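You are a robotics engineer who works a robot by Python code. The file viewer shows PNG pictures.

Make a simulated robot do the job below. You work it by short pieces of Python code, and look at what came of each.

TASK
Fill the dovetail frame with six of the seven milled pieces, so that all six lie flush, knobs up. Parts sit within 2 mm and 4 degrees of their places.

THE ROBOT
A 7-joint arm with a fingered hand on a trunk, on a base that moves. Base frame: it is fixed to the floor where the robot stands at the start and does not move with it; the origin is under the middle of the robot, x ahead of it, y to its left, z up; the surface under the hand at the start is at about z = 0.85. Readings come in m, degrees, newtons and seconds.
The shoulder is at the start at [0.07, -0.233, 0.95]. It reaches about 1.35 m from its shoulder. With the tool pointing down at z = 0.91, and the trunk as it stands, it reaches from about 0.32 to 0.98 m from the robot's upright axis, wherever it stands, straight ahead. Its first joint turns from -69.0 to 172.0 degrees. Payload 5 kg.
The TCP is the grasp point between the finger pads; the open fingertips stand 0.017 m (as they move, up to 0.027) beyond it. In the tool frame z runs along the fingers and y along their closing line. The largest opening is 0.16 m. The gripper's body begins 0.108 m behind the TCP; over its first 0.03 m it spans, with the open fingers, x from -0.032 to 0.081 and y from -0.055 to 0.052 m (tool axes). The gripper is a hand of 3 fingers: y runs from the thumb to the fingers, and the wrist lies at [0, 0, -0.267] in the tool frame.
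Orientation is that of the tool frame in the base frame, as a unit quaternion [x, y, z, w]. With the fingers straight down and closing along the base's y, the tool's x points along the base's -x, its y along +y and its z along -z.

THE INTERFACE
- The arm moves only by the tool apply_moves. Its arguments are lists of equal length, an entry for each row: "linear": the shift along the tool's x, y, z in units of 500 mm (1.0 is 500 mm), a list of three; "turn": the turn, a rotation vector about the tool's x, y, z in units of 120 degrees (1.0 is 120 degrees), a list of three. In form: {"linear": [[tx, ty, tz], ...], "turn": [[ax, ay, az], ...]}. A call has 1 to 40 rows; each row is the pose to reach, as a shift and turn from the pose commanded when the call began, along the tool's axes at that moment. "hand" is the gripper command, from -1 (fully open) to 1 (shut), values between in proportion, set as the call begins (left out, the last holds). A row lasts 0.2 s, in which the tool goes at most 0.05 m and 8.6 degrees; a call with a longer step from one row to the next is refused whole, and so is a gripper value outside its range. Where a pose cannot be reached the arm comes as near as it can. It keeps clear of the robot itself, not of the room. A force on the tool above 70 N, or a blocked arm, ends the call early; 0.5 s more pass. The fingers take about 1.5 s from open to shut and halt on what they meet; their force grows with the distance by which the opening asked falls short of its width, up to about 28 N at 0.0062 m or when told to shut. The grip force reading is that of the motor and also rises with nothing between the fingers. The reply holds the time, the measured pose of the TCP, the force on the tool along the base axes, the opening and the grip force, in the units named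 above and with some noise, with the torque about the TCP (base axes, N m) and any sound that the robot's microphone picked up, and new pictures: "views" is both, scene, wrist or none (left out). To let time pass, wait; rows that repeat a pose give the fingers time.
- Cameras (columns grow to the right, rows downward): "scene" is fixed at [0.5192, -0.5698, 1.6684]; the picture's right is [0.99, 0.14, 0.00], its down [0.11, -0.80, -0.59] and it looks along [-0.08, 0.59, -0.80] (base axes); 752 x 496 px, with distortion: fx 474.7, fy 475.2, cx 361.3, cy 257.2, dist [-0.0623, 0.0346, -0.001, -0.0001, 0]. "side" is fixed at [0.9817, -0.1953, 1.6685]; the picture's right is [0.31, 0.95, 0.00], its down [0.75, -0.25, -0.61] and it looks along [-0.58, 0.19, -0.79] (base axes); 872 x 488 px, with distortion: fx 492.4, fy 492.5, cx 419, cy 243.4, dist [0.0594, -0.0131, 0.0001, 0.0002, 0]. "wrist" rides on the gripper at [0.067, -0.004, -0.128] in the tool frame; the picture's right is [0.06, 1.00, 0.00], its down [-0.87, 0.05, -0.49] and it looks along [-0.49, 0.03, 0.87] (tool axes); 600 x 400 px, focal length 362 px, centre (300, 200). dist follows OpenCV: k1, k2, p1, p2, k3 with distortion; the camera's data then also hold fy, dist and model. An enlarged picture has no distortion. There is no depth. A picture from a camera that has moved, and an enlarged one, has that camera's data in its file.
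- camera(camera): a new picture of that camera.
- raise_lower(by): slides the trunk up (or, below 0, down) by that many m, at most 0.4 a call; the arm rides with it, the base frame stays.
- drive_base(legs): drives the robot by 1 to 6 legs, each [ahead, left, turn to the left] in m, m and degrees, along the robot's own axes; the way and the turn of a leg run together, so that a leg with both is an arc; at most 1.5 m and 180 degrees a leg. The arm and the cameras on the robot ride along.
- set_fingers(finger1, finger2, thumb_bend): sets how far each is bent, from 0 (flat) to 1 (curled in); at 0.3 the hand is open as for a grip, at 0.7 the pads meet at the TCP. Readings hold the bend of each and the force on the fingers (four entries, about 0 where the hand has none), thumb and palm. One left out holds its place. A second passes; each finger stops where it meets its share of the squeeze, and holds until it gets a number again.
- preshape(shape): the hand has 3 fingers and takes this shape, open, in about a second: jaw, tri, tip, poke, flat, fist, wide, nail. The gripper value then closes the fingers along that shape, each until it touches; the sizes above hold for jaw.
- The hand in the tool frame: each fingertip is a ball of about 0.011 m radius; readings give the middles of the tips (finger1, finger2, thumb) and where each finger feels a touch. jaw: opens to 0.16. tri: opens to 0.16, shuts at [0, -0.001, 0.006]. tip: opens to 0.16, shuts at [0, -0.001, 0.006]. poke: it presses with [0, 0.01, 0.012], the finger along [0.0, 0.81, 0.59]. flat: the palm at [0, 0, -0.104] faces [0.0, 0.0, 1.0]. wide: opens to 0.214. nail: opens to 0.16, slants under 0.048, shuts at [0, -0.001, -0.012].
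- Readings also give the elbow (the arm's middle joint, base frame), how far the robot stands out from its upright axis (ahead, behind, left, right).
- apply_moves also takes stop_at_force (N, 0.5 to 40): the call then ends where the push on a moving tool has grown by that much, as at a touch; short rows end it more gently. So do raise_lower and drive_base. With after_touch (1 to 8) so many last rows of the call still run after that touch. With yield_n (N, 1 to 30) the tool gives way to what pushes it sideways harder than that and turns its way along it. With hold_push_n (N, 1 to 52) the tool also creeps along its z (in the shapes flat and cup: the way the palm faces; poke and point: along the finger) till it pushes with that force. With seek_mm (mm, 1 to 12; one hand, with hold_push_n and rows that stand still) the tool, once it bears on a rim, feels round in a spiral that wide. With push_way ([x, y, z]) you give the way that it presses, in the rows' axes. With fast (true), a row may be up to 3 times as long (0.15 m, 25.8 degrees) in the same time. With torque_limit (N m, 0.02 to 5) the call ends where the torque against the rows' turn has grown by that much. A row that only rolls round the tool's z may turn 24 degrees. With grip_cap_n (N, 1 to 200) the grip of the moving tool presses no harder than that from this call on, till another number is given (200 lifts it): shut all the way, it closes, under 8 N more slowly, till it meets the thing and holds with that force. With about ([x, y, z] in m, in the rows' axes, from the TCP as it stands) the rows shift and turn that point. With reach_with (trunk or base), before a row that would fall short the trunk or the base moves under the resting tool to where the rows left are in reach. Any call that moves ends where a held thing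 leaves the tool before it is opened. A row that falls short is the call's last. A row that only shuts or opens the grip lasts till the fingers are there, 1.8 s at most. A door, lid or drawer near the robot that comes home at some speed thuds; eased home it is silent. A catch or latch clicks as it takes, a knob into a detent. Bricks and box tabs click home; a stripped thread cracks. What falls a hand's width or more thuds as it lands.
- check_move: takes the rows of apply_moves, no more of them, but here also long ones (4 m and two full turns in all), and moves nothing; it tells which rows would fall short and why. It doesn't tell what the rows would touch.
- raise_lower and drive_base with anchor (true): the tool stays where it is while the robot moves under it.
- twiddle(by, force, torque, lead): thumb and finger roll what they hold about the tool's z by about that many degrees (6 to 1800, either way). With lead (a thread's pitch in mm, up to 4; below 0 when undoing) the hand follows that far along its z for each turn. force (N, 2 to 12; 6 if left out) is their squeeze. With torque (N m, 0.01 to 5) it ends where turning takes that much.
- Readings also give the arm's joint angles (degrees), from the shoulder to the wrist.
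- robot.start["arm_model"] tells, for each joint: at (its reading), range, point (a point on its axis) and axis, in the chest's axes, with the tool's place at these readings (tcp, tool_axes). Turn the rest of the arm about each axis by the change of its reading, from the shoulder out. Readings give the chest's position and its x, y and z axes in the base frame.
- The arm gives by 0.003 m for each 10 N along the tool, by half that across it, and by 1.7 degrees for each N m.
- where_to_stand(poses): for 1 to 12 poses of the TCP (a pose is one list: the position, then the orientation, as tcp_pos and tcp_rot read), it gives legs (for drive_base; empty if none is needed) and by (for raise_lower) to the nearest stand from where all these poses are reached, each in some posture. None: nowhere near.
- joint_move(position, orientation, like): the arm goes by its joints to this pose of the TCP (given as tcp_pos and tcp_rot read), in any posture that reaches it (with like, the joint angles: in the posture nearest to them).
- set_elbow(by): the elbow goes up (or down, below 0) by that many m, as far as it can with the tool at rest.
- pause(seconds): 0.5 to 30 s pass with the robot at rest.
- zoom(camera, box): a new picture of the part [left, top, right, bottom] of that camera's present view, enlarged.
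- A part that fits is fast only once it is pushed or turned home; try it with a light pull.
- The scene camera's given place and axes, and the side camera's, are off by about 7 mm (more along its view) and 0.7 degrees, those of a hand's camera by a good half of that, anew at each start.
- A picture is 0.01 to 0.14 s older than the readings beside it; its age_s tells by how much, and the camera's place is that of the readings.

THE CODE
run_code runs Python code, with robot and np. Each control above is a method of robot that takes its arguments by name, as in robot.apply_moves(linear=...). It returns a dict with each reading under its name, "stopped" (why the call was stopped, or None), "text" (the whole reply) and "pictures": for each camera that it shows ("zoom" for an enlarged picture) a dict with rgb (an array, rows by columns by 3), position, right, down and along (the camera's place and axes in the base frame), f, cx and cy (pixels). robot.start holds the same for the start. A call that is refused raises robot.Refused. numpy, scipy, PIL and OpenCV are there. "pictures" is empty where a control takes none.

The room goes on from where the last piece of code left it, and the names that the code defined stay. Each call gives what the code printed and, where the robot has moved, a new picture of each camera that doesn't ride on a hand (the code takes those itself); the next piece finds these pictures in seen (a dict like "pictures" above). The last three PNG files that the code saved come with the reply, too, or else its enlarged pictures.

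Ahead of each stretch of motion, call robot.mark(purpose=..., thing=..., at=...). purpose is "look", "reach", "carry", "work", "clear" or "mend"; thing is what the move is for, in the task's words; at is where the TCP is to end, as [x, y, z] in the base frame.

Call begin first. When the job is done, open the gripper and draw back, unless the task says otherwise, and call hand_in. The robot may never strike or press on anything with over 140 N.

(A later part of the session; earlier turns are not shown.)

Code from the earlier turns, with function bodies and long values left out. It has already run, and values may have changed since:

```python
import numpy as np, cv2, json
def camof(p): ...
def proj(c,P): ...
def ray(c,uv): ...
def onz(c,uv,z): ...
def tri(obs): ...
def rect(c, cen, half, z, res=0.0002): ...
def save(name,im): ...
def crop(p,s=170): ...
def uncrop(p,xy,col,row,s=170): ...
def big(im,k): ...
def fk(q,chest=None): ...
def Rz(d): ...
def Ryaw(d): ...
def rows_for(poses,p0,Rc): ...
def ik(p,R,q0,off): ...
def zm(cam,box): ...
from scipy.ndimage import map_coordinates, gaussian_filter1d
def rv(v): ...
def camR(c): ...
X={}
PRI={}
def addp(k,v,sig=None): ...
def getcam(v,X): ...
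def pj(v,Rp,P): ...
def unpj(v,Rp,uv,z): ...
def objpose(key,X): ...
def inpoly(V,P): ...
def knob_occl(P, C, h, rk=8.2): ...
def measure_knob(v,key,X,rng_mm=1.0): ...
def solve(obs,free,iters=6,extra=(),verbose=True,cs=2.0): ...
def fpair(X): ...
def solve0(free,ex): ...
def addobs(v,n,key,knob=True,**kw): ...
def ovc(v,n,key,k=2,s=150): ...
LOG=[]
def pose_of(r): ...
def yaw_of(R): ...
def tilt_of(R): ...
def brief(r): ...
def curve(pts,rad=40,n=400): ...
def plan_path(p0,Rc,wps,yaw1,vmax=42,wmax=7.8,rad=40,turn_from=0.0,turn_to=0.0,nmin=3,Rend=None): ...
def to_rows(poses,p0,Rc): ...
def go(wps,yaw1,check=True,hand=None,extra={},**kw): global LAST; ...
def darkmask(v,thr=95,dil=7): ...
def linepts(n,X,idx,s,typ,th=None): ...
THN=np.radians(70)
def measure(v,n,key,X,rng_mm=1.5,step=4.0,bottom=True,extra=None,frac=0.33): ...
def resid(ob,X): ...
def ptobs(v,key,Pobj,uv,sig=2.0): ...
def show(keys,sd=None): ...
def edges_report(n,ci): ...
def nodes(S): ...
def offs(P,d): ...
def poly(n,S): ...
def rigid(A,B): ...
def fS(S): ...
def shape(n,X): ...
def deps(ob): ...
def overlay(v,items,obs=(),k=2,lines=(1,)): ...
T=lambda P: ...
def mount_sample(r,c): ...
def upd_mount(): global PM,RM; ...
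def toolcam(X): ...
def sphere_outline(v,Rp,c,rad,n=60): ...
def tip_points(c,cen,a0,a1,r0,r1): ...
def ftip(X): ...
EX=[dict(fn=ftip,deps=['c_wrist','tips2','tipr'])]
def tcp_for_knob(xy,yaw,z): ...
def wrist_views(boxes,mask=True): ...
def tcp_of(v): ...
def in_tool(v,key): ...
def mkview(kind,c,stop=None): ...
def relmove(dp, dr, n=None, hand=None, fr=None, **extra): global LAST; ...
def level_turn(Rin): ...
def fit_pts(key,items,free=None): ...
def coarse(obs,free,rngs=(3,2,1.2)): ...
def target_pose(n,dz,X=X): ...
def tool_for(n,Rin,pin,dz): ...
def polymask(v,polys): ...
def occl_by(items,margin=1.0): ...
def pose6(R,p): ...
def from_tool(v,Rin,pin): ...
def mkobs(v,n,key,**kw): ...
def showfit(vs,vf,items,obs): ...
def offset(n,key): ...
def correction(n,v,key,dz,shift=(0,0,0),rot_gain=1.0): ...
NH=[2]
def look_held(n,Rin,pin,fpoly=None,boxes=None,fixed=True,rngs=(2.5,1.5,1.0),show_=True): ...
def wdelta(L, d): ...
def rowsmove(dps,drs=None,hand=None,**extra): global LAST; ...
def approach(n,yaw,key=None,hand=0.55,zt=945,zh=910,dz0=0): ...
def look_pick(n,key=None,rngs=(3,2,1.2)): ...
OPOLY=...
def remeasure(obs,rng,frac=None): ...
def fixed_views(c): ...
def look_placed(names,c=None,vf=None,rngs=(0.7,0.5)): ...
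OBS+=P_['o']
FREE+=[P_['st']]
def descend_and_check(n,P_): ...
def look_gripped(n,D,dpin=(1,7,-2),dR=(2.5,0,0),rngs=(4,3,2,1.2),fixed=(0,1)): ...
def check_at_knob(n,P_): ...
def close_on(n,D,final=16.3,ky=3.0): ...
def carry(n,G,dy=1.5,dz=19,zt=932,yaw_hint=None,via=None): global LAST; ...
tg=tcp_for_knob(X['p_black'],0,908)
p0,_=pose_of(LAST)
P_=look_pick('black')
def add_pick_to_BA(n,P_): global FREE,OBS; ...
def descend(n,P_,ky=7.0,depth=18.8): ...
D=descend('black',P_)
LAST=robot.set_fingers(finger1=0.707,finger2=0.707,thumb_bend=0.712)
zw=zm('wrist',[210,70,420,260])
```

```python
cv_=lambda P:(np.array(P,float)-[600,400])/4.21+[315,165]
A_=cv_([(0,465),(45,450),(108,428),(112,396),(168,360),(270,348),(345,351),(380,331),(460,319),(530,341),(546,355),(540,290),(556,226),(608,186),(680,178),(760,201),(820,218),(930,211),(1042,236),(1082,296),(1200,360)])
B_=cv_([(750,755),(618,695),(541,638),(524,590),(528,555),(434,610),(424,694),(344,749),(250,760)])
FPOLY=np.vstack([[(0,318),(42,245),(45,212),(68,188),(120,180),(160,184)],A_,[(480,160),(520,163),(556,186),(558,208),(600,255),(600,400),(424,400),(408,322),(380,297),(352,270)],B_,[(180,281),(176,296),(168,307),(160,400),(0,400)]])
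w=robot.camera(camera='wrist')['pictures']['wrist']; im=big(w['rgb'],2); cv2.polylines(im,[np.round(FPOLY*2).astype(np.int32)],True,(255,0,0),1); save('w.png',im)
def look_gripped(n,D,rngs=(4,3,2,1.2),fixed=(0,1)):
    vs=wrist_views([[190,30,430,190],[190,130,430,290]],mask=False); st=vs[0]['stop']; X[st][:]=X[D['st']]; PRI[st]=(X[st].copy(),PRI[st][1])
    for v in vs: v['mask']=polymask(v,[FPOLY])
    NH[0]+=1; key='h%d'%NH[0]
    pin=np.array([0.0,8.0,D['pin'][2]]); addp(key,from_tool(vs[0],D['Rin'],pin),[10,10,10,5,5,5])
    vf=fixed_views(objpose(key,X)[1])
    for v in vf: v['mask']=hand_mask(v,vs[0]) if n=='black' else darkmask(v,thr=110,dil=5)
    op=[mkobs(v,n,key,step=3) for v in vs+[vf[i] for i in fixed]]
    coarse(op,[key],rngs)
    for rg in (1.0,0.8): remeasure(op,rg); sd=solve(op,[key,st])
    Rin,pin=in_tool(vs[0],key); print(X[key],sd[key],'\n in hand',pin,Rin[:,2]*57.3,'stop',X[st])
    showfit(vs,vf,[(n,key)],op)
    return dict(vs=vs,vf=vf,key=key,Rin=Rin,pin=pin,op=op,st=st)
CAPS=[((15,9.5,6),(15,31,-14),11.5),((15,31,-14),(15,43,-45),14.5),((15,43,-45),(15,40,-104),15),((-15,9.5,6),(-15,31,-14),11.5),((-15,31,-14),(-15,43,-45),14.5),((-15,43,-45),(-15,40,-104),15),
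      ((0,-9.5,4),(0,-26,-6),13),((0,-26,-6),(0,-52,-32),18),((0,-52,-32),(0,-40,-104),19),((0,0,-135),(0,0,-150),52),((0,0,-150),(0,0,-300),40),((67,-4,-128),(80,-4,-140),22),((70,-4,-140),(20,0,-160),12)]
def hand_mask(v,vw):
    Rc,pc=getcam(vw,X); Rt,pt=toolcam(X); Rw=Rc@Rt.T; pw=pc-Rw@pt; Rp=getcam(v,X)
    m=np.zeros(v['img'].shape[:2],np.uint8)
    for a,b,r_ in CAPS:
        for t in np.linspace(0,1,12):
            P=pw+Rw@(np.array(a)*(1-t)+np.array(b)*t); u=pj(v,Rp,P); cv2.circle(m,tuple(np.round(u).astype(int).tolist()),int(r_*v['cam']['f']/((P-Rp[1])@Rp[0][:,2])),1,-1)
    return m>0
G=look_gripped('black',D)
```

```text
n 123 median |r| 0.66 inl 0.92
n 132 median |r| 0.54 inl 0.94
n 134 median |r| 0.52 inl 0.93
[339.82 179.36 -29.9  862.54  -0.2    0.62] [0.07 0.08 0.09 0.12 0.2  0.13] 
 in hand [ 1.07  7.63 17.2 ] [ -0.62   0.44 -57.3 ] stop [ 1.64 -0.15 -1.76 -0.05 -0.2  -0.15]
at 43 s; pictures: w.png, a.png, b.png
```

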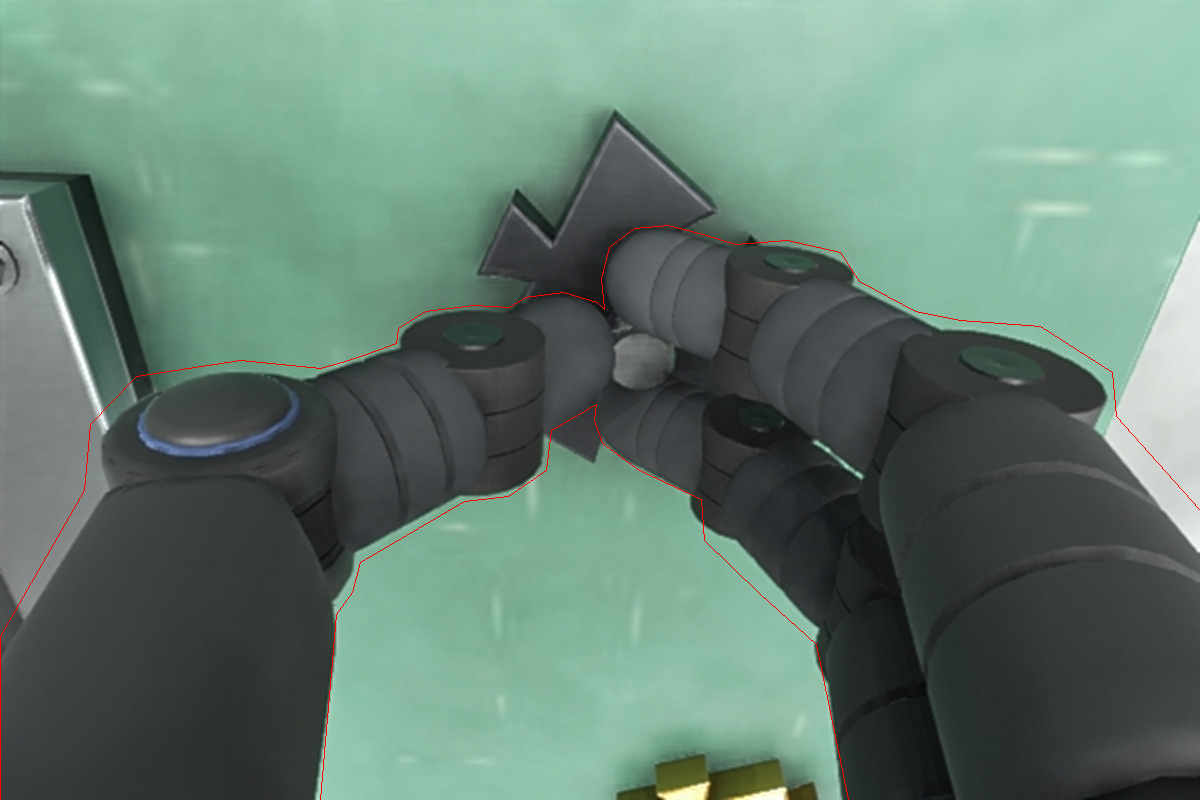

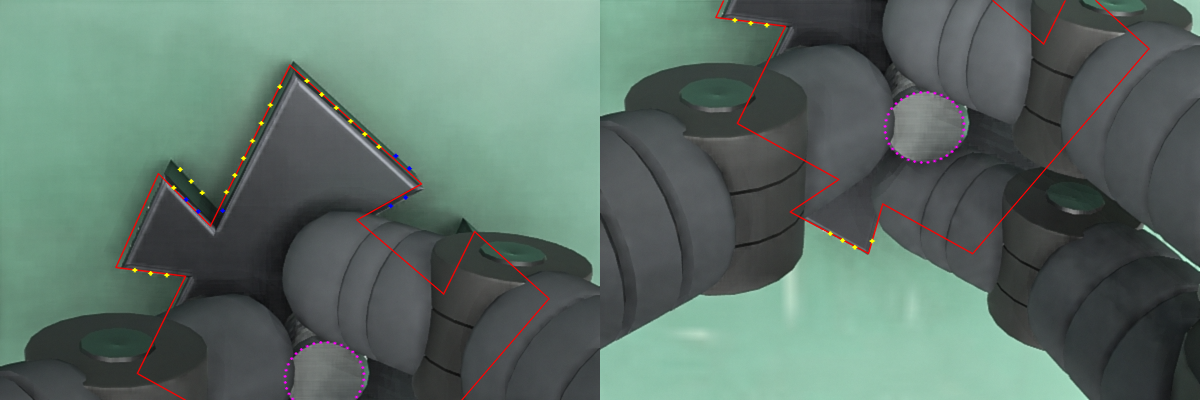

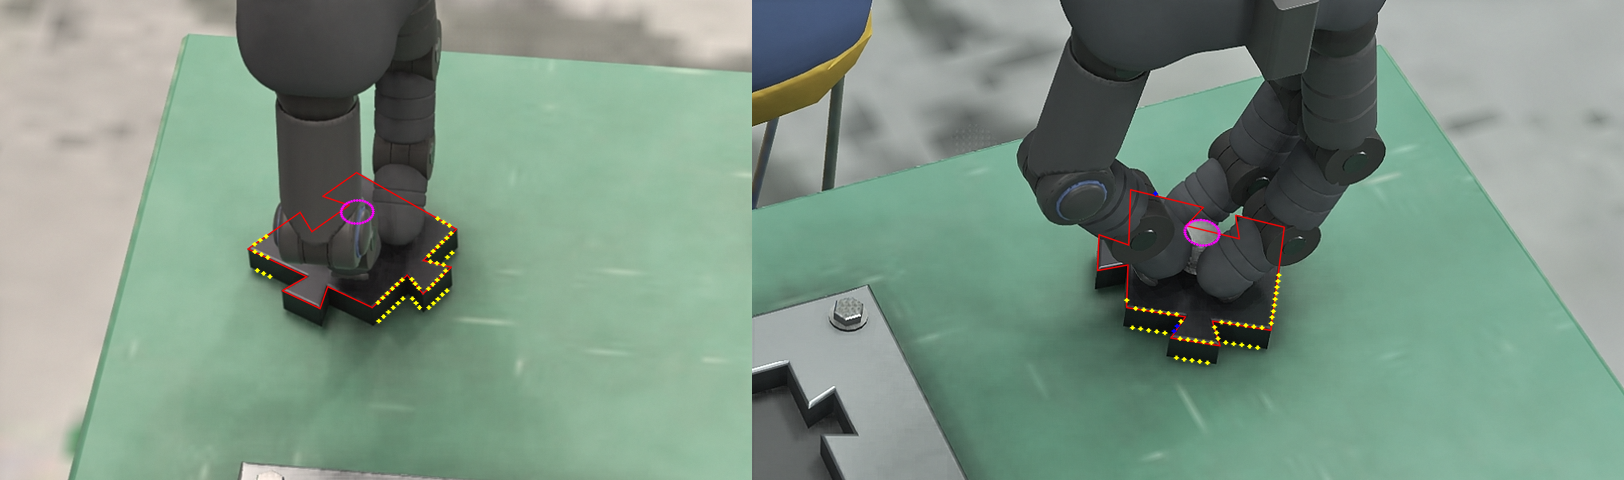

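```python
def measure(v,n,key,X,rng_mm=1.5,step=4.0,bottom=True,extra=None,frac=0.33,nearest=False):
    Rp=getcam(v,X); Ro,po=objpose(key,X); V,E,L,U,N,t,c=shape(n,X); C=Ro.T@(Rp[1]-po)
    img=v['img']; H,Wd=img.shape[:2]; out=[]; piece=n not in('frame','outer')
    W=lambda P:pj(v,Rp,P@Ro.T+po)
    def prof(base,nr,lo,hi,sg):
        o=np.arange(lo,hi,0.25); pts=base[None]+o[:,None,None]*nr
        if len(o)<5 or pts[...,0].min()<1 or pts[...,1].min()<1 or pts[...,0].max()>Wd-2 or pts[...,1].max()>H-2: return None,None
        if v.get('mask') is not None and v['mask'][pts[...,1].astype(int),pts[...,0].astype(int)].any(): return None,None
        pr=cv2.remap(img,pts[...,0].astype(np.float32),pts[...,1].astype(np.float32),cv2.INTER_LINEAR).mean(1)
        return o,np.linalg.norm(gaussian_filter1d(pr,sg,axis=0,order=1,mode='nearest'),axis=1)*4
    def pick(o,g,sg,fr,thr):
        pk=np.where((g[1:-1]>g[:-2])&(g[1:-1]>=g[2:])&(g[1:-1]>max(fr*g.max(),thr/sg)))[0]+1
        if not len(pk): return None
        return o[pk[np.argmin(np.abs(o[pk]))]] if nearest else o[pk[-1]]
    for i in range(len(V)):
        m=1.8; k=max(1,int(round((L[i]-2*m)/step))); idx=np.full(10,i)
        for j in range(k):
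            s=(m+(L[i]-2*m)*(j+np.linspace(0.05,0.95,10))/k)/L[i]; sm=s.mean()
            d=C-np.r_[V[i]+E[i]*sm,0]; dn=d[:2]@N[i]; th=THN if dn>0 else np.arctan2(d[2],-dn)
            Pb,_=linepts(n,X,idx,s,np.full(10,1),np.full(10,th)); Pc,_=linepts(n,X,idx,s,np.full(10,2))
            dep=(Pb.mean(0)@Ro.T+po-Rp[1])@Rp[0][:,2]
            if dep<20: continue
            ub=W(Pb); um=ub.mean(0)
            if um.min()<0 or um[0]>Wd or um[1]>H: continue
            if piece and knob_occl(Pb,C,X['knob'][0]).any(): continue
            if extra is not None and extra(v,Rp,Pb@Ro.T+po): continue
            tg=ub[-1]-ub[0]; tg/=np.linalg.norm(tg); nr=np.array([-tg[1],tg[0]])
            if (W(Pb.mean(0)+np.r_[N[i],0])-um)@nr<0: nr=-nr
            sc=v['cam']['f']/dep; uc=W(Pc); oc=(uc.mean(0)-um)@nr if dn>0 else 0
            R_=rng_mm*sc; sg=max(2.0,sc*0.3)
            wide=oc>max(1.0*sc,R_*1.5) if piece else oc>0.9*sc
            if dn<=0 or wide:
                o,g=prof(ub,nr,-R_-1,(R_ if dn<=0 else min(R_,oc*0.55))+1,sg)
                if o is not None:
                    b=pick(o,g,sg,frac,18)
                    if b is not None: out.append((i,sm,1,*(um+nr*b),0.6 if dn>0 else 1.0,sc,th))
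            if bottom and dn>0 and (piece or oc>1.5*sc):
                Pc2=Pc+np.r_[N[i],0]*1.0; occ=False
                for z in np.linspace(-t+1,0,5):
                    Q=Pc2+(C-Pc2)*((z-Pc2[:,2])/(C[2]-Pc2[:,2]))[:,None]; ins=inpoly(V,Q[:,:2]); occ|=(~ins if n=='frame' else ins).any()
                if piece: occ|=knob_occl(Pc,C,X['knob'][0]).any()
                if extra is not None: occ|=extra(v,Rp,Pc@Ro.T+po)
                if occ: continue
                o,g=prof(uc,nr,-(min(R_,oc*0.5) if wide else R_)-1,R_+1,sg)
                if o is None: continue
                b=pick(o,g,sg,0.99 if wide else min(frac,0.33),8 if wide else 18)
                if b is not None: out.append((i,sm,2,*(uc.mean(0)+nr*b),0.6 if (piece and v['kind']=='wrist') else 0.4,sc,np.pi/2))
    return np.array(out).reshape(-1,8)
key=G['key']; st=G['st']; vs=G['vs']; X[st][:]=X[D['st']]
X[key]=np.array([X[key][0],X[key][1],X[key][2],X['ztop'][0],0,0]); PRI[key]=(X[key].copy(),np.array([10,10,10,1,1,1]))
ko=[dict(v=v,n='black',key=key,knob=True,M=np.zeros((0,7))) for v in G['vf']]
for rg in (1.5,1.0,0.7): remeasure(G['op'],rg); sd=solve(G['op'],[key,st])
Rin,pin=in_tool(vs[0],key); print(X[key],sd[key],'\n in hand',pin,Rin[:,2]*57.3,'stop',X[st])
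G.update(Rin=Rin,pin=pin); showfit(vs,G['vf'],[('black',key)],G['op'])
```

```text
n 140 median |r| 0.43 inl 0.99
n 146 median |r| 0.42 inl 0.99
n 148 median |r| 0.43 inl 0.99
[339.82 179.52 -30.34 862.33  -0.19   0.12] [0.07 0.07 0.09 0.11 0.19 0.11] 
 in hand [ 0.03  8.09 18.86] [ -0.01   0.45 -57.3 ] stop [ 0.65 -0.46 -0.31 -0.01 -0.1  -0.04]
at 43 s; pictures: a.png, b.png
```

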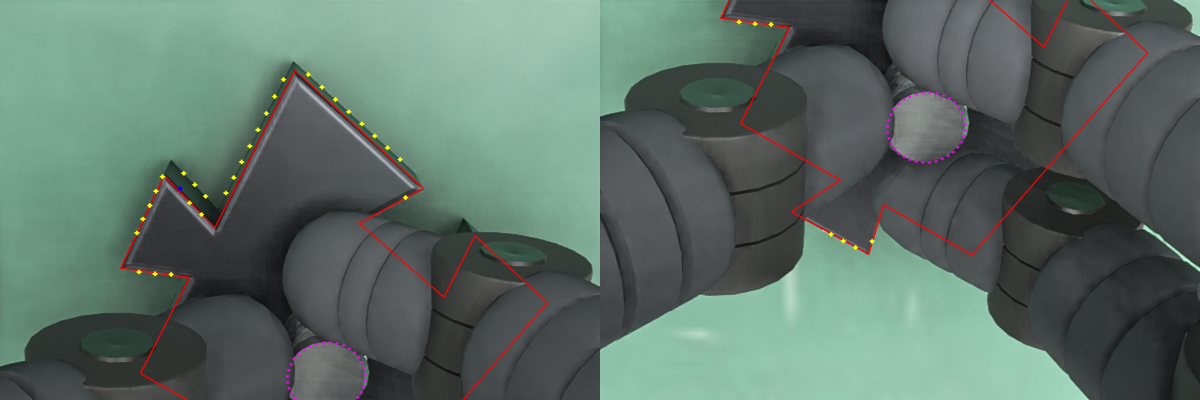

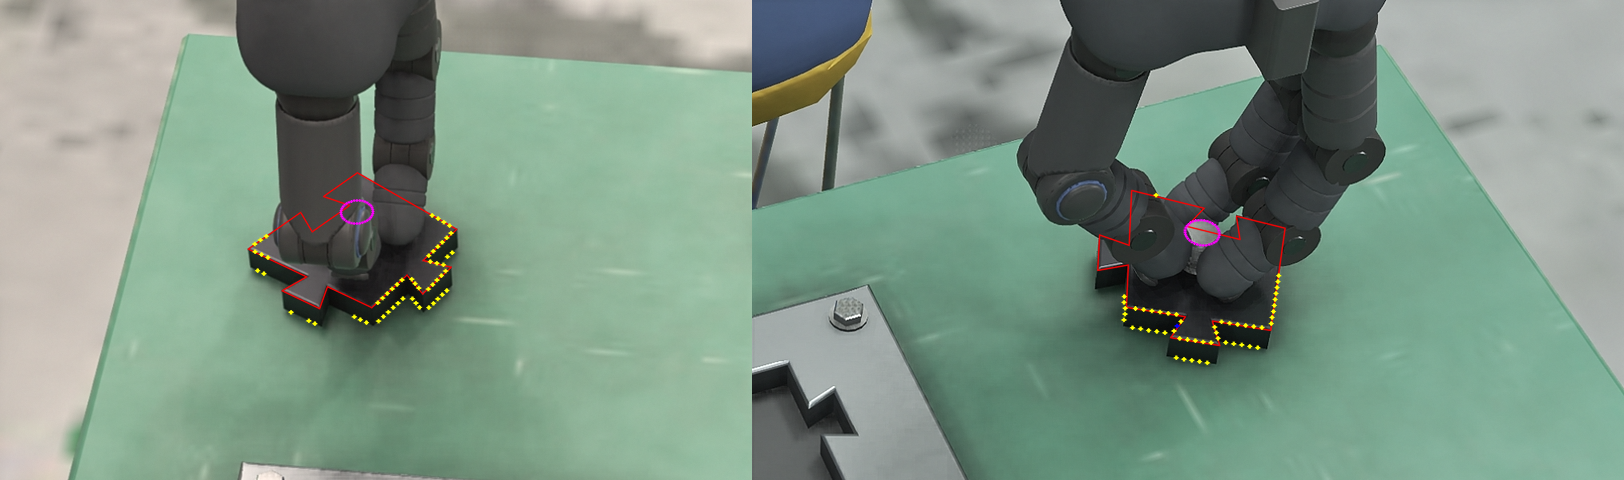

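```python
def carry(n,G,dz=19,zt=932,yaw_hint=None,via=None,test=True):
    global LAST
    Rt,pt=tool_for(n,G['Rin'],G['pin'],dz); y1=yaw_of(Rt)
    if yaw_hint is not None: y1+=360*round((yaw_hint-y1)/360)
    print(pt,y1,tilt_of(Rt))
    robot.mark(purpose='carry',thing=n+' piece',at=((pt-[0,0,dz])/1000).tolist())
    if test:
        rowsmove([[0,0,-3],[0,0,-10],[0,0,-18]])
        ff=LAST['finger forces']
        if LAST['stopped'] or min(ff[0],ff[1])<1.5: print('GRIP LOST?'); return False
    p0,Rc=pose_of(LAST); pre=[] if test else [(p0+[0,0,2],Rc),(p0+[0,0,8],Rc)]; p1=pre[-1][0] if pre else p0
    poses=pre+plan_path(p1,Rc,[np.r_[p0[:2],zt]]+(via or [])+[np.r_[pt[:2],zt],pt],y1,Rend=Rt,rad=30,vmax=30,wmax=7.5,turn_from=8 if test else 15,turn_to=15)
    poses.append(poses[-1])
    lin,tr=to_rows(poses,p0,Rc); c=robot.check_move(linear=lin,turn=tr)['text']
    if not c.startswith('every row'): raise RuntimeError(c)
    LAST=robot.apply_moves(linear=lin,turn=tr); LOG.append(LAST); print('rows',len(lin)); brief(LAST); return True
ok=carry('black',G)
w=robot.camera(camera='wrist')['pictures']['wrist']; save('w.png',big(w['rgb'],2))
```

```text
[435.35 -14.46 908.08] 31.672043396605513 [0.39 0.23]
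t 44.1 p [338.  173.3 901.2] yaw -0.11 tilt [0.11 0.11] F [-0.2, -0.9, -2.7] T [-0.07, 0.03, 0.01] w 0.0165 gf 4.4 stopped None
   tips [[15.0, 17.5, 7.9], [-14.8, 15.0, 7.9], [-0.3, -10.2, 4.9]] ff [4.7, 4.6, 0.0, 0.0, 0.1, 0.0] q [137.2, 6.2, -99.1, 115.2, -63.7, 40.2, 114.5]
    {'touch': [[0.0072, 0.0167, 0.0067], [-0.0068, 0.0165, 0.0072], None], "joints allow a turn about the tool's z of": [60.0, -300.0]}
rows 12
t 45.0 p [341.  170.3 912.6] yaw 0.57 tilt [0.11 0.23] F [-0.6, 0.0, 0.1] T [-0.03, 0.0, 0.01] w 0.014 gf 0.1 stopped stopped in row 3: the held thing left the tool; the commanded pose is now the measured one
   tips [[15.1, 13.6, 7.3], [-15.3, 10.8, 5.8], [-0.3, -10.0, 3.4]] ff [0.0, 0.0, 0.0, 0.0, 0.0, 0.0] q [137.6, 6.7, -98.6, 114.5, -64.7, 41.3, 112.7]
    {"joints allow a turn about the tool's z of": [60.0, -300.0], 'stopped in row 3': 'the held thing left the tool; the commanded pose is now the measured one'}
at 45 s; pictures: scene, side, w.png
```

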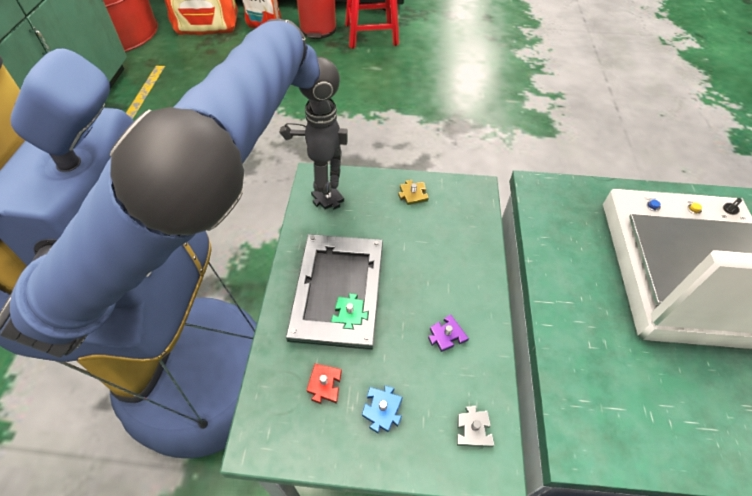

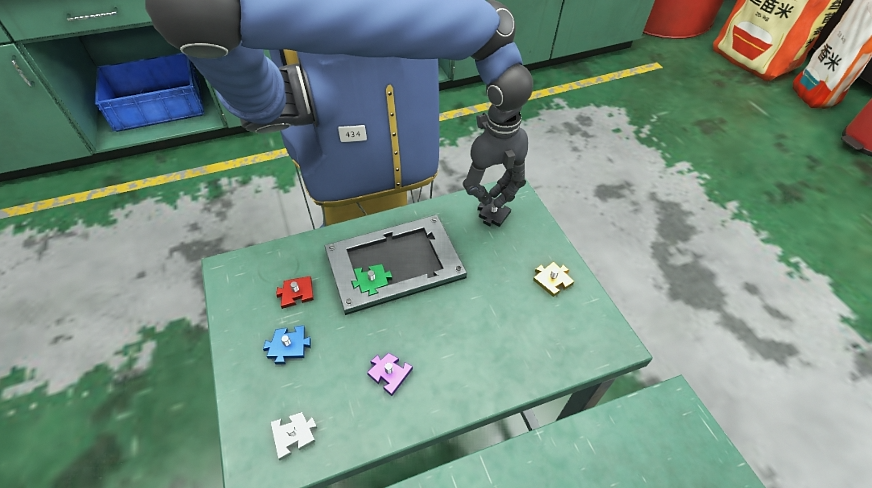

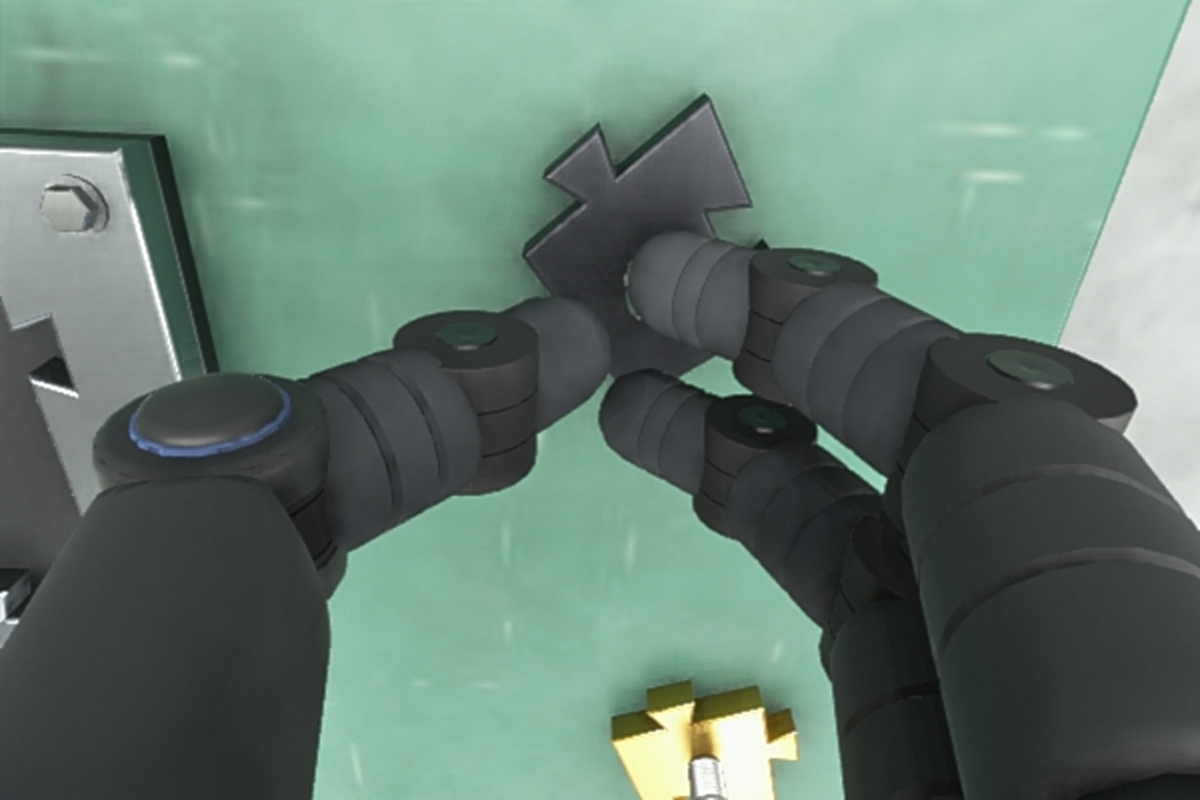

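```python
vs=wrist_views([[190,30,430,190]],mask=False); st=vs[0]['stop']; vs[0]['mask']=polymask(vs[0],[FPOLY,FPOLY+[12,0]])
wv=mkview('wrist',w,st); Vb=shape('black',X)[0]
addp('p_black2',X['p_black']+[0,8,-25],[30,30,60])
fit_pts('p_black2',[(wv,[[*Vb[0],-.5],[*Vb[1],-.5],[*Vb[11],-.5]],np.array([(706,99),(751,205),(525,256)])/2-0.25)])
vf=fixed_views([*X['p_black2'][:2],865])
for v in vf: v['mask']=hand_mask(v,vs[0])
of_=[mkobs(v,'black','p_black2',step=3) for v in vf]; ow=[mkobs(vs[0],'black','p_black2',step=3)]
coarse(of_,['p_black2'],(2,1.2)); coarse(ow,[st],(2,1.2))
remeasure(of_+ow,0.8); solve(of_+ow,['p_black2',st])
print(X['p_black2'],X[st]); Rin,pin=in_tool(vs[0],'p_black2'); print(pin)
showfit(vs,vf,[('black','p_black2')],of_+ow)
P_=dict(vs=vs,st=st,key='p_black2')
```

```text
[array([ 0.6, -0.7,  0.8,  0.1, -1.5,  0.9])]
n 174 median |r| 0.37 inl 0.95
n 52 median |r| 0.53 inl 1.00
n 231 median |r| 0.45 inl 0.97
[339.81 184.03 -52.24] [ 1.61 -0.04 -1.3  -0.2   0.03 -0.08]
[ 1.47 13.02 48.87]
at 45 s; pictures: a.png, b.png
```

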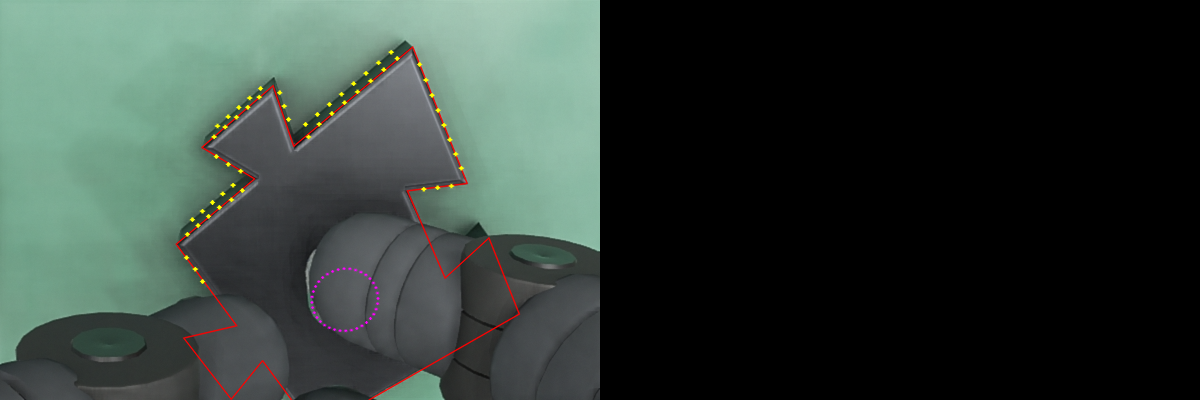

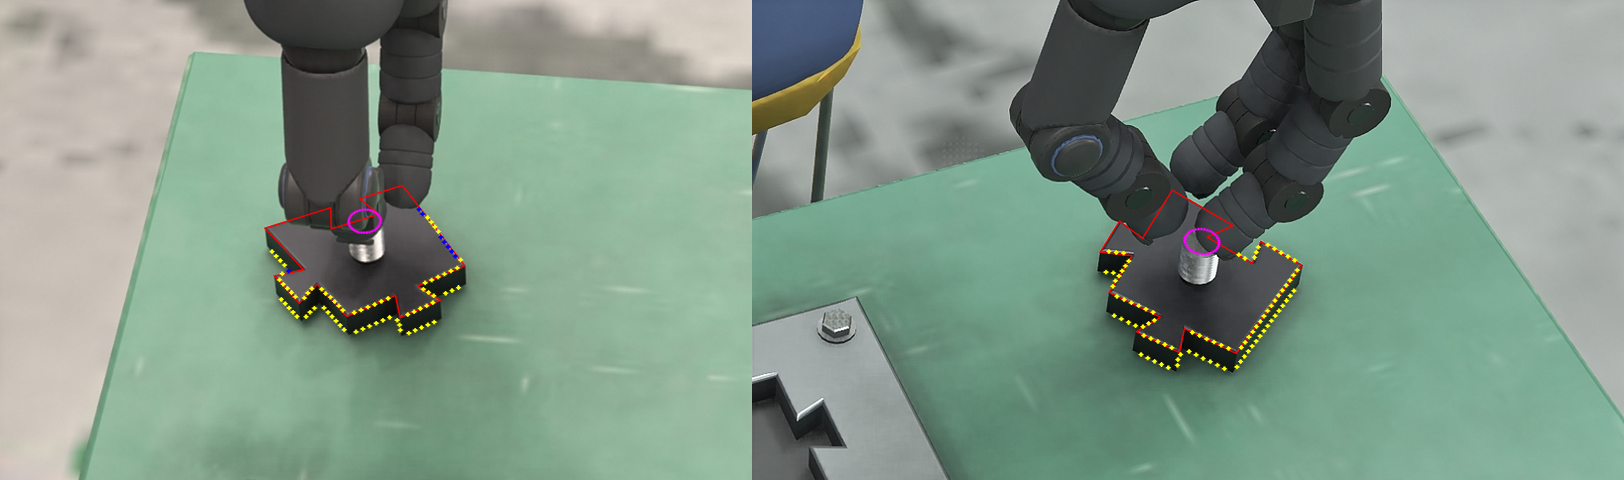

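```python
KPIN=np.array([7.6,0.0,18.4])
robot.mark(purpose='mend',thing='black piece',at=[0.3474,0.184,0.881])
dp=pin-KPIN
rowsmove([[dp[0]*a,dp[1]*a,dp[2]*b] for a,b in ((.3,0.03),(.7,.1),(.95,.22),(1,.38),(1,.54),(1,.7),(1,.85),(1,.95),(1,1),(1,1),(1,1))],hand=0.66,stop_at_force=5)
D=check_at_knob('black',P_)
```

```text
t 47.5 p [345.2 184.  881.7] yaw 0.57 tilt [0.11 0.23] F [0.1, 0.3, 0.1] T [0.01, 0.02, 0.02] w 0.0267 gf 0.1 stopped None
   tips [[15.0, 24.1, 8.5], [-15.1, 24.5, 6.1], [-0.1, -24.2, 4.7]] ff [0.0, 0.0, 0.1, 0.0, 0.0, 0.0] q [135.6, 4.8, -99.8, 114.3, -63.3, 38.6, 113.9]
    {'mean force': [0.01, 0.22, 0.04], "joints allow a turn about the tool's z of": [60.0, -300.0]}
n 105 median |r| 0.48 inl 0.95
n 105 median |r| 0.47 inl 0.96
stop [ 1.42  0.4  -0.15  0.08 -0.03  0.01] knob in tool [ 5.65 -0.45 19.41] [  0.32   0.24 -57.3 ]
at 47 s; pictures: scene, side, a.png
```

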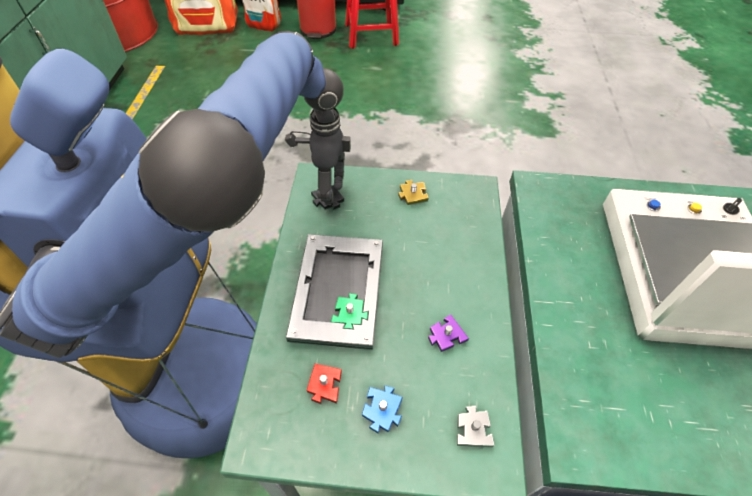

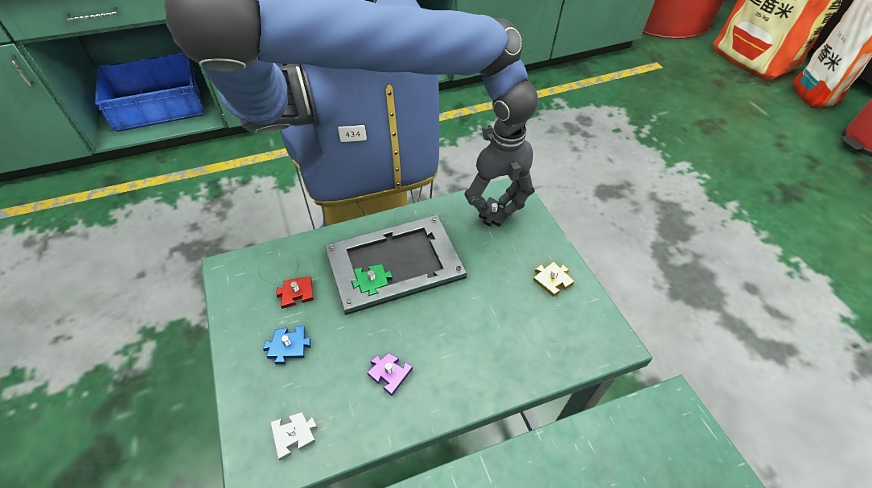

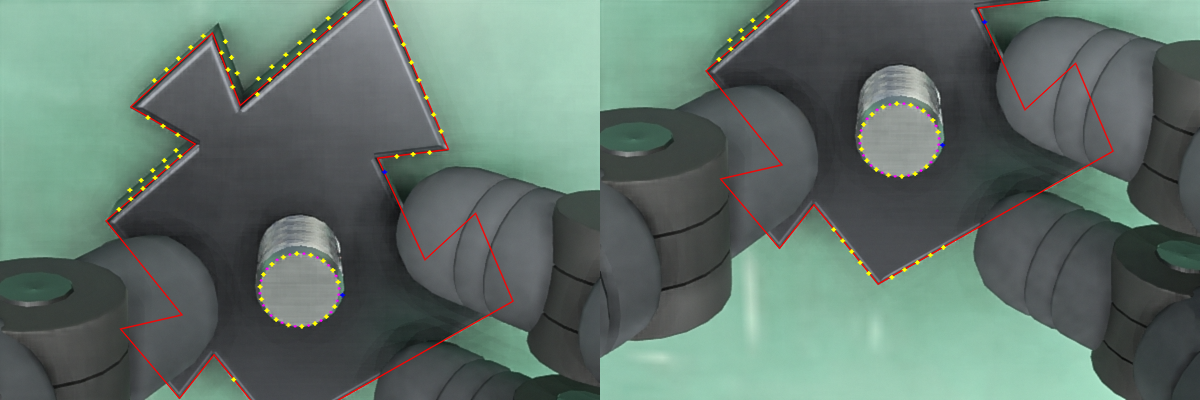

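```python
def check_at_knob(n,P_,shift=(12,-14)):
    vs=wrist_views([[180,30,420,190],[180,110,420,270]],mask=False); st=vs[0]['stop']; key=P_['key']
    for v in vs: v['mask']=polymask(v,[OPOLY[0]+[shift[0],0],OPOLY[1]+[shift[1],0],OPOLY[0],OPOLY[1]])
    o=[]
    for v in vs: o+=[mkobs(v,n,key,step=3),dict(v=v,n=n,key=key,knob=True,M=np.zeros((0,7)))]
    coarse(o,[st],(3,2,1.2)); remeasure(o,0.8); solve(o,[st])
    Rin,pin=in_tool(vs[0],key); print('stop',X[st],'knob in tool',pin,Rin[:,2]*57.3)
    save('a.png',np.hstack([overlay(v,[(n,key)],o,k=1) for v in vs]))
    return dict(vs=vs,o=o,st=st,Rin=Rin,pin=pin,key=key)
dp=D['pin']-KPIN
rowsmove([dp*[1,0.6,0.9]]*3,hand=0.8)
D=check_at_knob('black',P_,shift=(22,-26))
if abs(D['pin'][0]-7.6)<1.1 and abs(D['pin'][2]-18.4)<1.3:
    rowsmove([np.zeros(3)],hand=1,grip_cap_n=14); print(LAST['bend'])
    LAST=robot.pause(seconds=0.8); brief(LAST)
    zw=zm('wrist',[190,40,430,260]); save('b.png',big(zw['rgb'],2))
```

```text
t 48.5 p [347.1 184.4 880.8] yaw 0.57 tilt [0.11 0.23] F [-0.7, -0.6, -0.1] T [0.01, 0.0, 0.01] w 0.0167 gf 0.1 stopped None
   tips [[15.4, 17.7, 6.5], [-14.9, 17.8, 6.8], [-0.2, -20.1, 4.0]] ff [0.0, 0.0, 0.0, 0.0, 0.1, 0.0] q [135.5, 4.8, -100.0, 114.2, -63.3, 38.5, 113.7]
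    {'mean force': [0.24, 0.23, 0.25], "joints allow a turn about the tool's z of": [60.0, -300.0]}
n 98 median |r| 0.51 inl 0.94
n 101 median |r| 0.42 inl 0.93
stop [ 2.44 -1.29 -1.03  0.05 -0.09 -0.07] knob in tool [ 8.02 -0.07 18.58] [  0.32   0.28 -57.3 ]
t 49.7 p [347.2 184.3 880.5] yaw 0.57 tilt [0.11 0.23] F [-0.3, -0.4, 0.7] T [0.04, -0.02, -0.03] w 0.0023 gf 13.7 stopped None
   tips [[14.7, 14.0, 7.0], [-15.2, 2.1, 3.0], [-0.4, -13.5, 4.6]] ff [10.3, 0.0, 0.1, 0.0, 10.7, 0.1] q [135.5, 4.8, -100.0, 114.2, -63.3, 38.4, 113.7]
    {'mean force': [0.11, -0.1, 0.21], 'touch': [[0.0112, 0.0073, 0.0074], None, [0.0041, -0.0042, 0.0038]], "joints allow a turn about the tool's z of": [60.0, -300.0]}
[0.68, 0.73, 0.69]
t 50.5 p [347.2 184.3 880.6] yaw 0.57 tilt [0.11 0.23] F [-0.1, -0.9, -0.5] T [0.02, -0.03, -0.01] w 0.0024 gf 13.5 stopped None
   tips [[14.7, 14.0, 7.0], [-15.2, 2.1, 3.0], [-0.4, -13.5, 4.6]] ff [10.4, 0.1, 0.1, 0.0, 10.8, 0.0] q [135.5, 4.8, -100.0, 114.2, -63.3, 38.4, 113.7]
    {'mean force': [0.3, -0.5, 0.0], 'touch': [[0.0103, 0.0067, 0.0074], None, [0.0033, -0.0053, 0.0039]]}
at 51 s; pictures: scene, side, a.png, b.png
```

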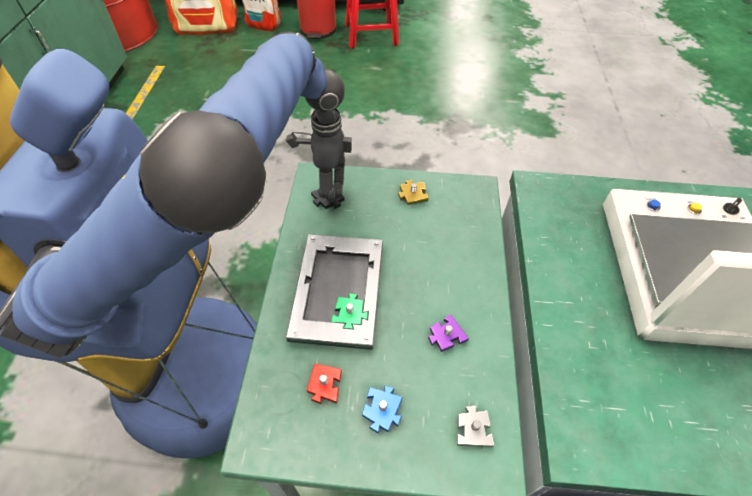

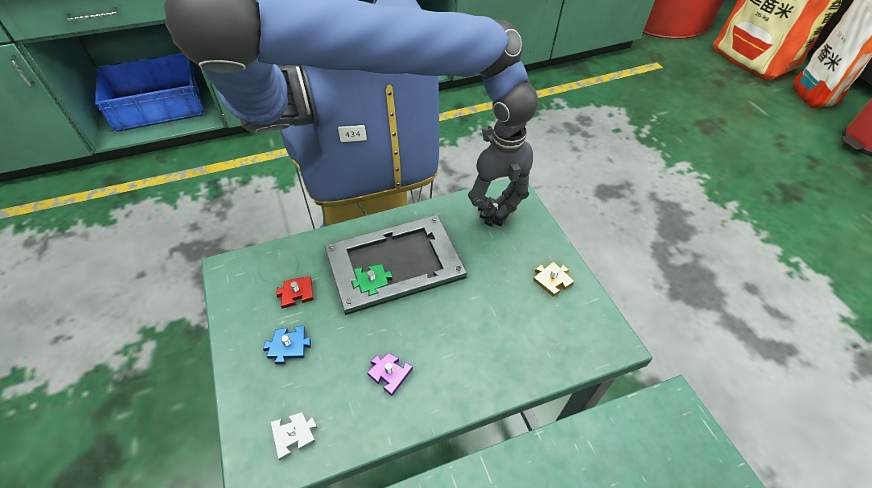

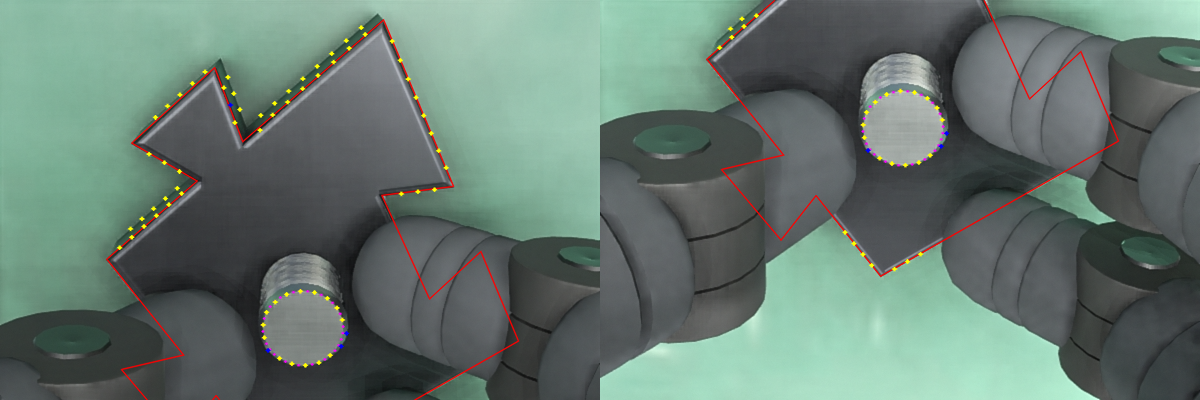

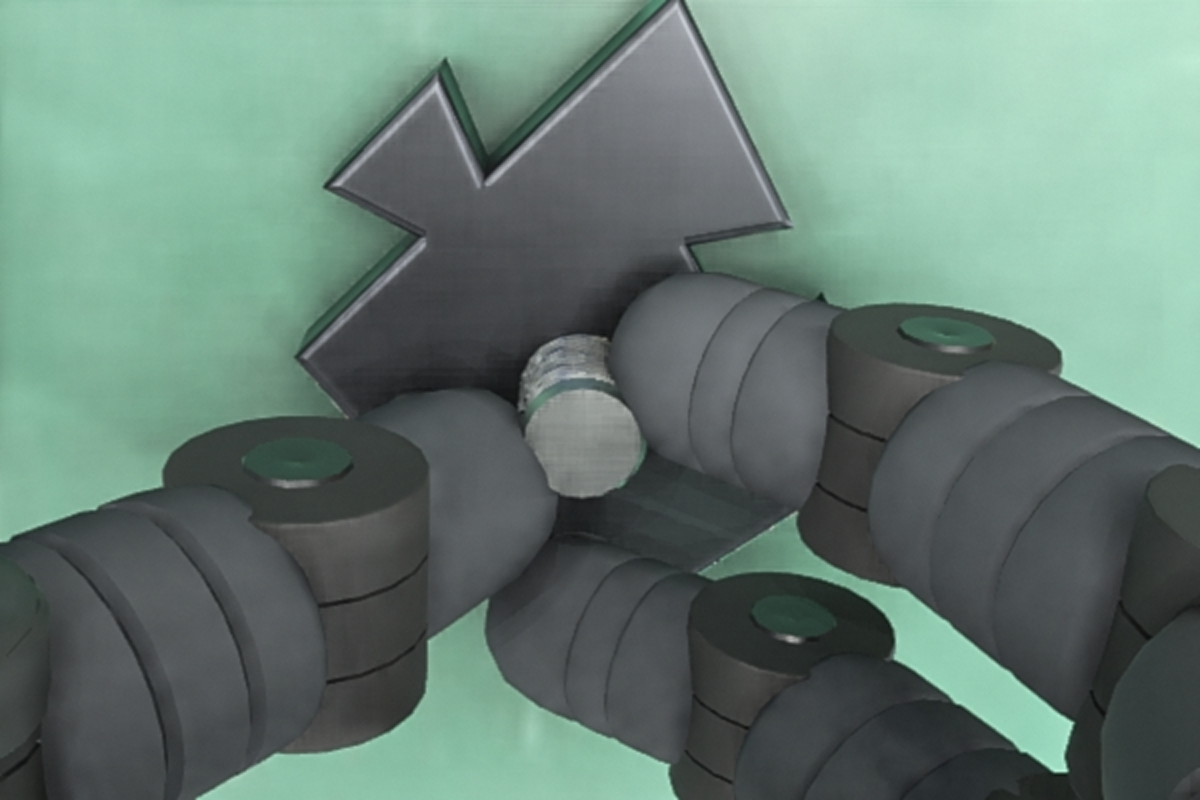

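```python
cv_=lambda P:(np.array(P,float)-[600,400])/3.636+[310,150]
FPOLY=np.vstack([[(0,305),(32,245),(36,212),(58,188),(110,180)],cv_([(0,535),(110,495),(156,485),(162,440),(230,412),(350,410),(390,388),(450,382),(505,393),(535,440),(562,500),(640,480),(650,445),(612,400),(602,350),(628,295),(680,267),(740,272),(800,292),(850,300),(950,296),(1040,318),(1070,355),(1200,432)]),[(530,163),(568,186),(570,210),(600,240),(600,400),(408,400),(392,322),(345,272),(328,264)],cv_([(662,770),(560,722),(495,675),(478,615),(438,642),(430,710),(370,750),(280,760)]),[(172,282),(168,298),(160,309),(152,400),(0,400)]])
w=robot.camera(camera='wrist')['pictures']['wrist']; im=big(w['rgb'],2); cv2.polylines(im,[np.round(FPOLY*2).astype(np.int32)],True,(255,0,0),1); save('w.png',im)
def kobs(v,n,key): return dict(v=v,n=n,key=key,knob=True,M=np.zeros((0,7)))
def knob_view(st):
    v=mkview('wrist',zm('wrist',[255,125,355,192]),st); return v
def look_gripped(n,D,rngs=(2.5,1.5),fixed=(0,1)):
    vs=wrist_views([[190,20,430,180],[190,110,430,270]],mask=False); st=vs[0]['stop']; X[st][:]=X[D['st']]; PRI[st]=(X[st].copy(),PRI[st][1]*2)
    for v in vs: v['mask']=polymask(v,[FPOLY])
    vk=knob_view(st)
    NH[0]+=1; key='h%d'%NH[0]
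    addp(key,from_tool(vs[0],D['Rin'],D['pin']),[10,10,10,5,5,5])
    vf=fixed_views(objpose(key,X)[1])
    for v in vf: v['mask']=hand_mask(v,vs[0]) if n=='black' else darkmask(v,thr=110,dil=5)
    op=[mkobs(v,n,key,step=3) for v in vs+[vf[i] for i in fixed]]+[kobs(vk,n,key)]
    coarse(op,[key],rngs)
    for rg in (0.9,0.7): remeasure(op,rg); sd=solve(op,[key,st])
    Rin,pin=in_tool(vs[0],key); print(X[key],sd[key],'\n in hand',pin,Rin[:,2]*57.3,'stop',X[st])
    showfit([vs[0],vk],vf,[(n,key)],op)
    return dict(vs=vs,vf=vf,key=key,Rin=Rin,pin=pin,op=op,st=st)
CAPS[0]=((15,14,7),(15,35,-14),11.5); CAPS[3]=((-15,2,3),(-15,25,-14),11.5); CAPS[6]=((0,-13.5,4.5),(0,-30,-6),13)
G=look_gripped('black',D)
```

```text
n 213 median |r| 0.50 inl 0.96
n 211 median |r| 0.41 inl 0.97
n 213 median |r| 0.45 inl 0.97
[340.24 185.36 -49.6  862.69  -0.19   0.05] [0.06 0.07 0.09 0.09 0.15 0.11] 
 in hand [ 7.95  1.38 18.25] [  0.42   0.53 -57.3 ] stop [ 2.8  -1.27 -0.95  0.03  0.05 -0.1 ]
at 51 s; pictures: w.png, a.png, b.png
```

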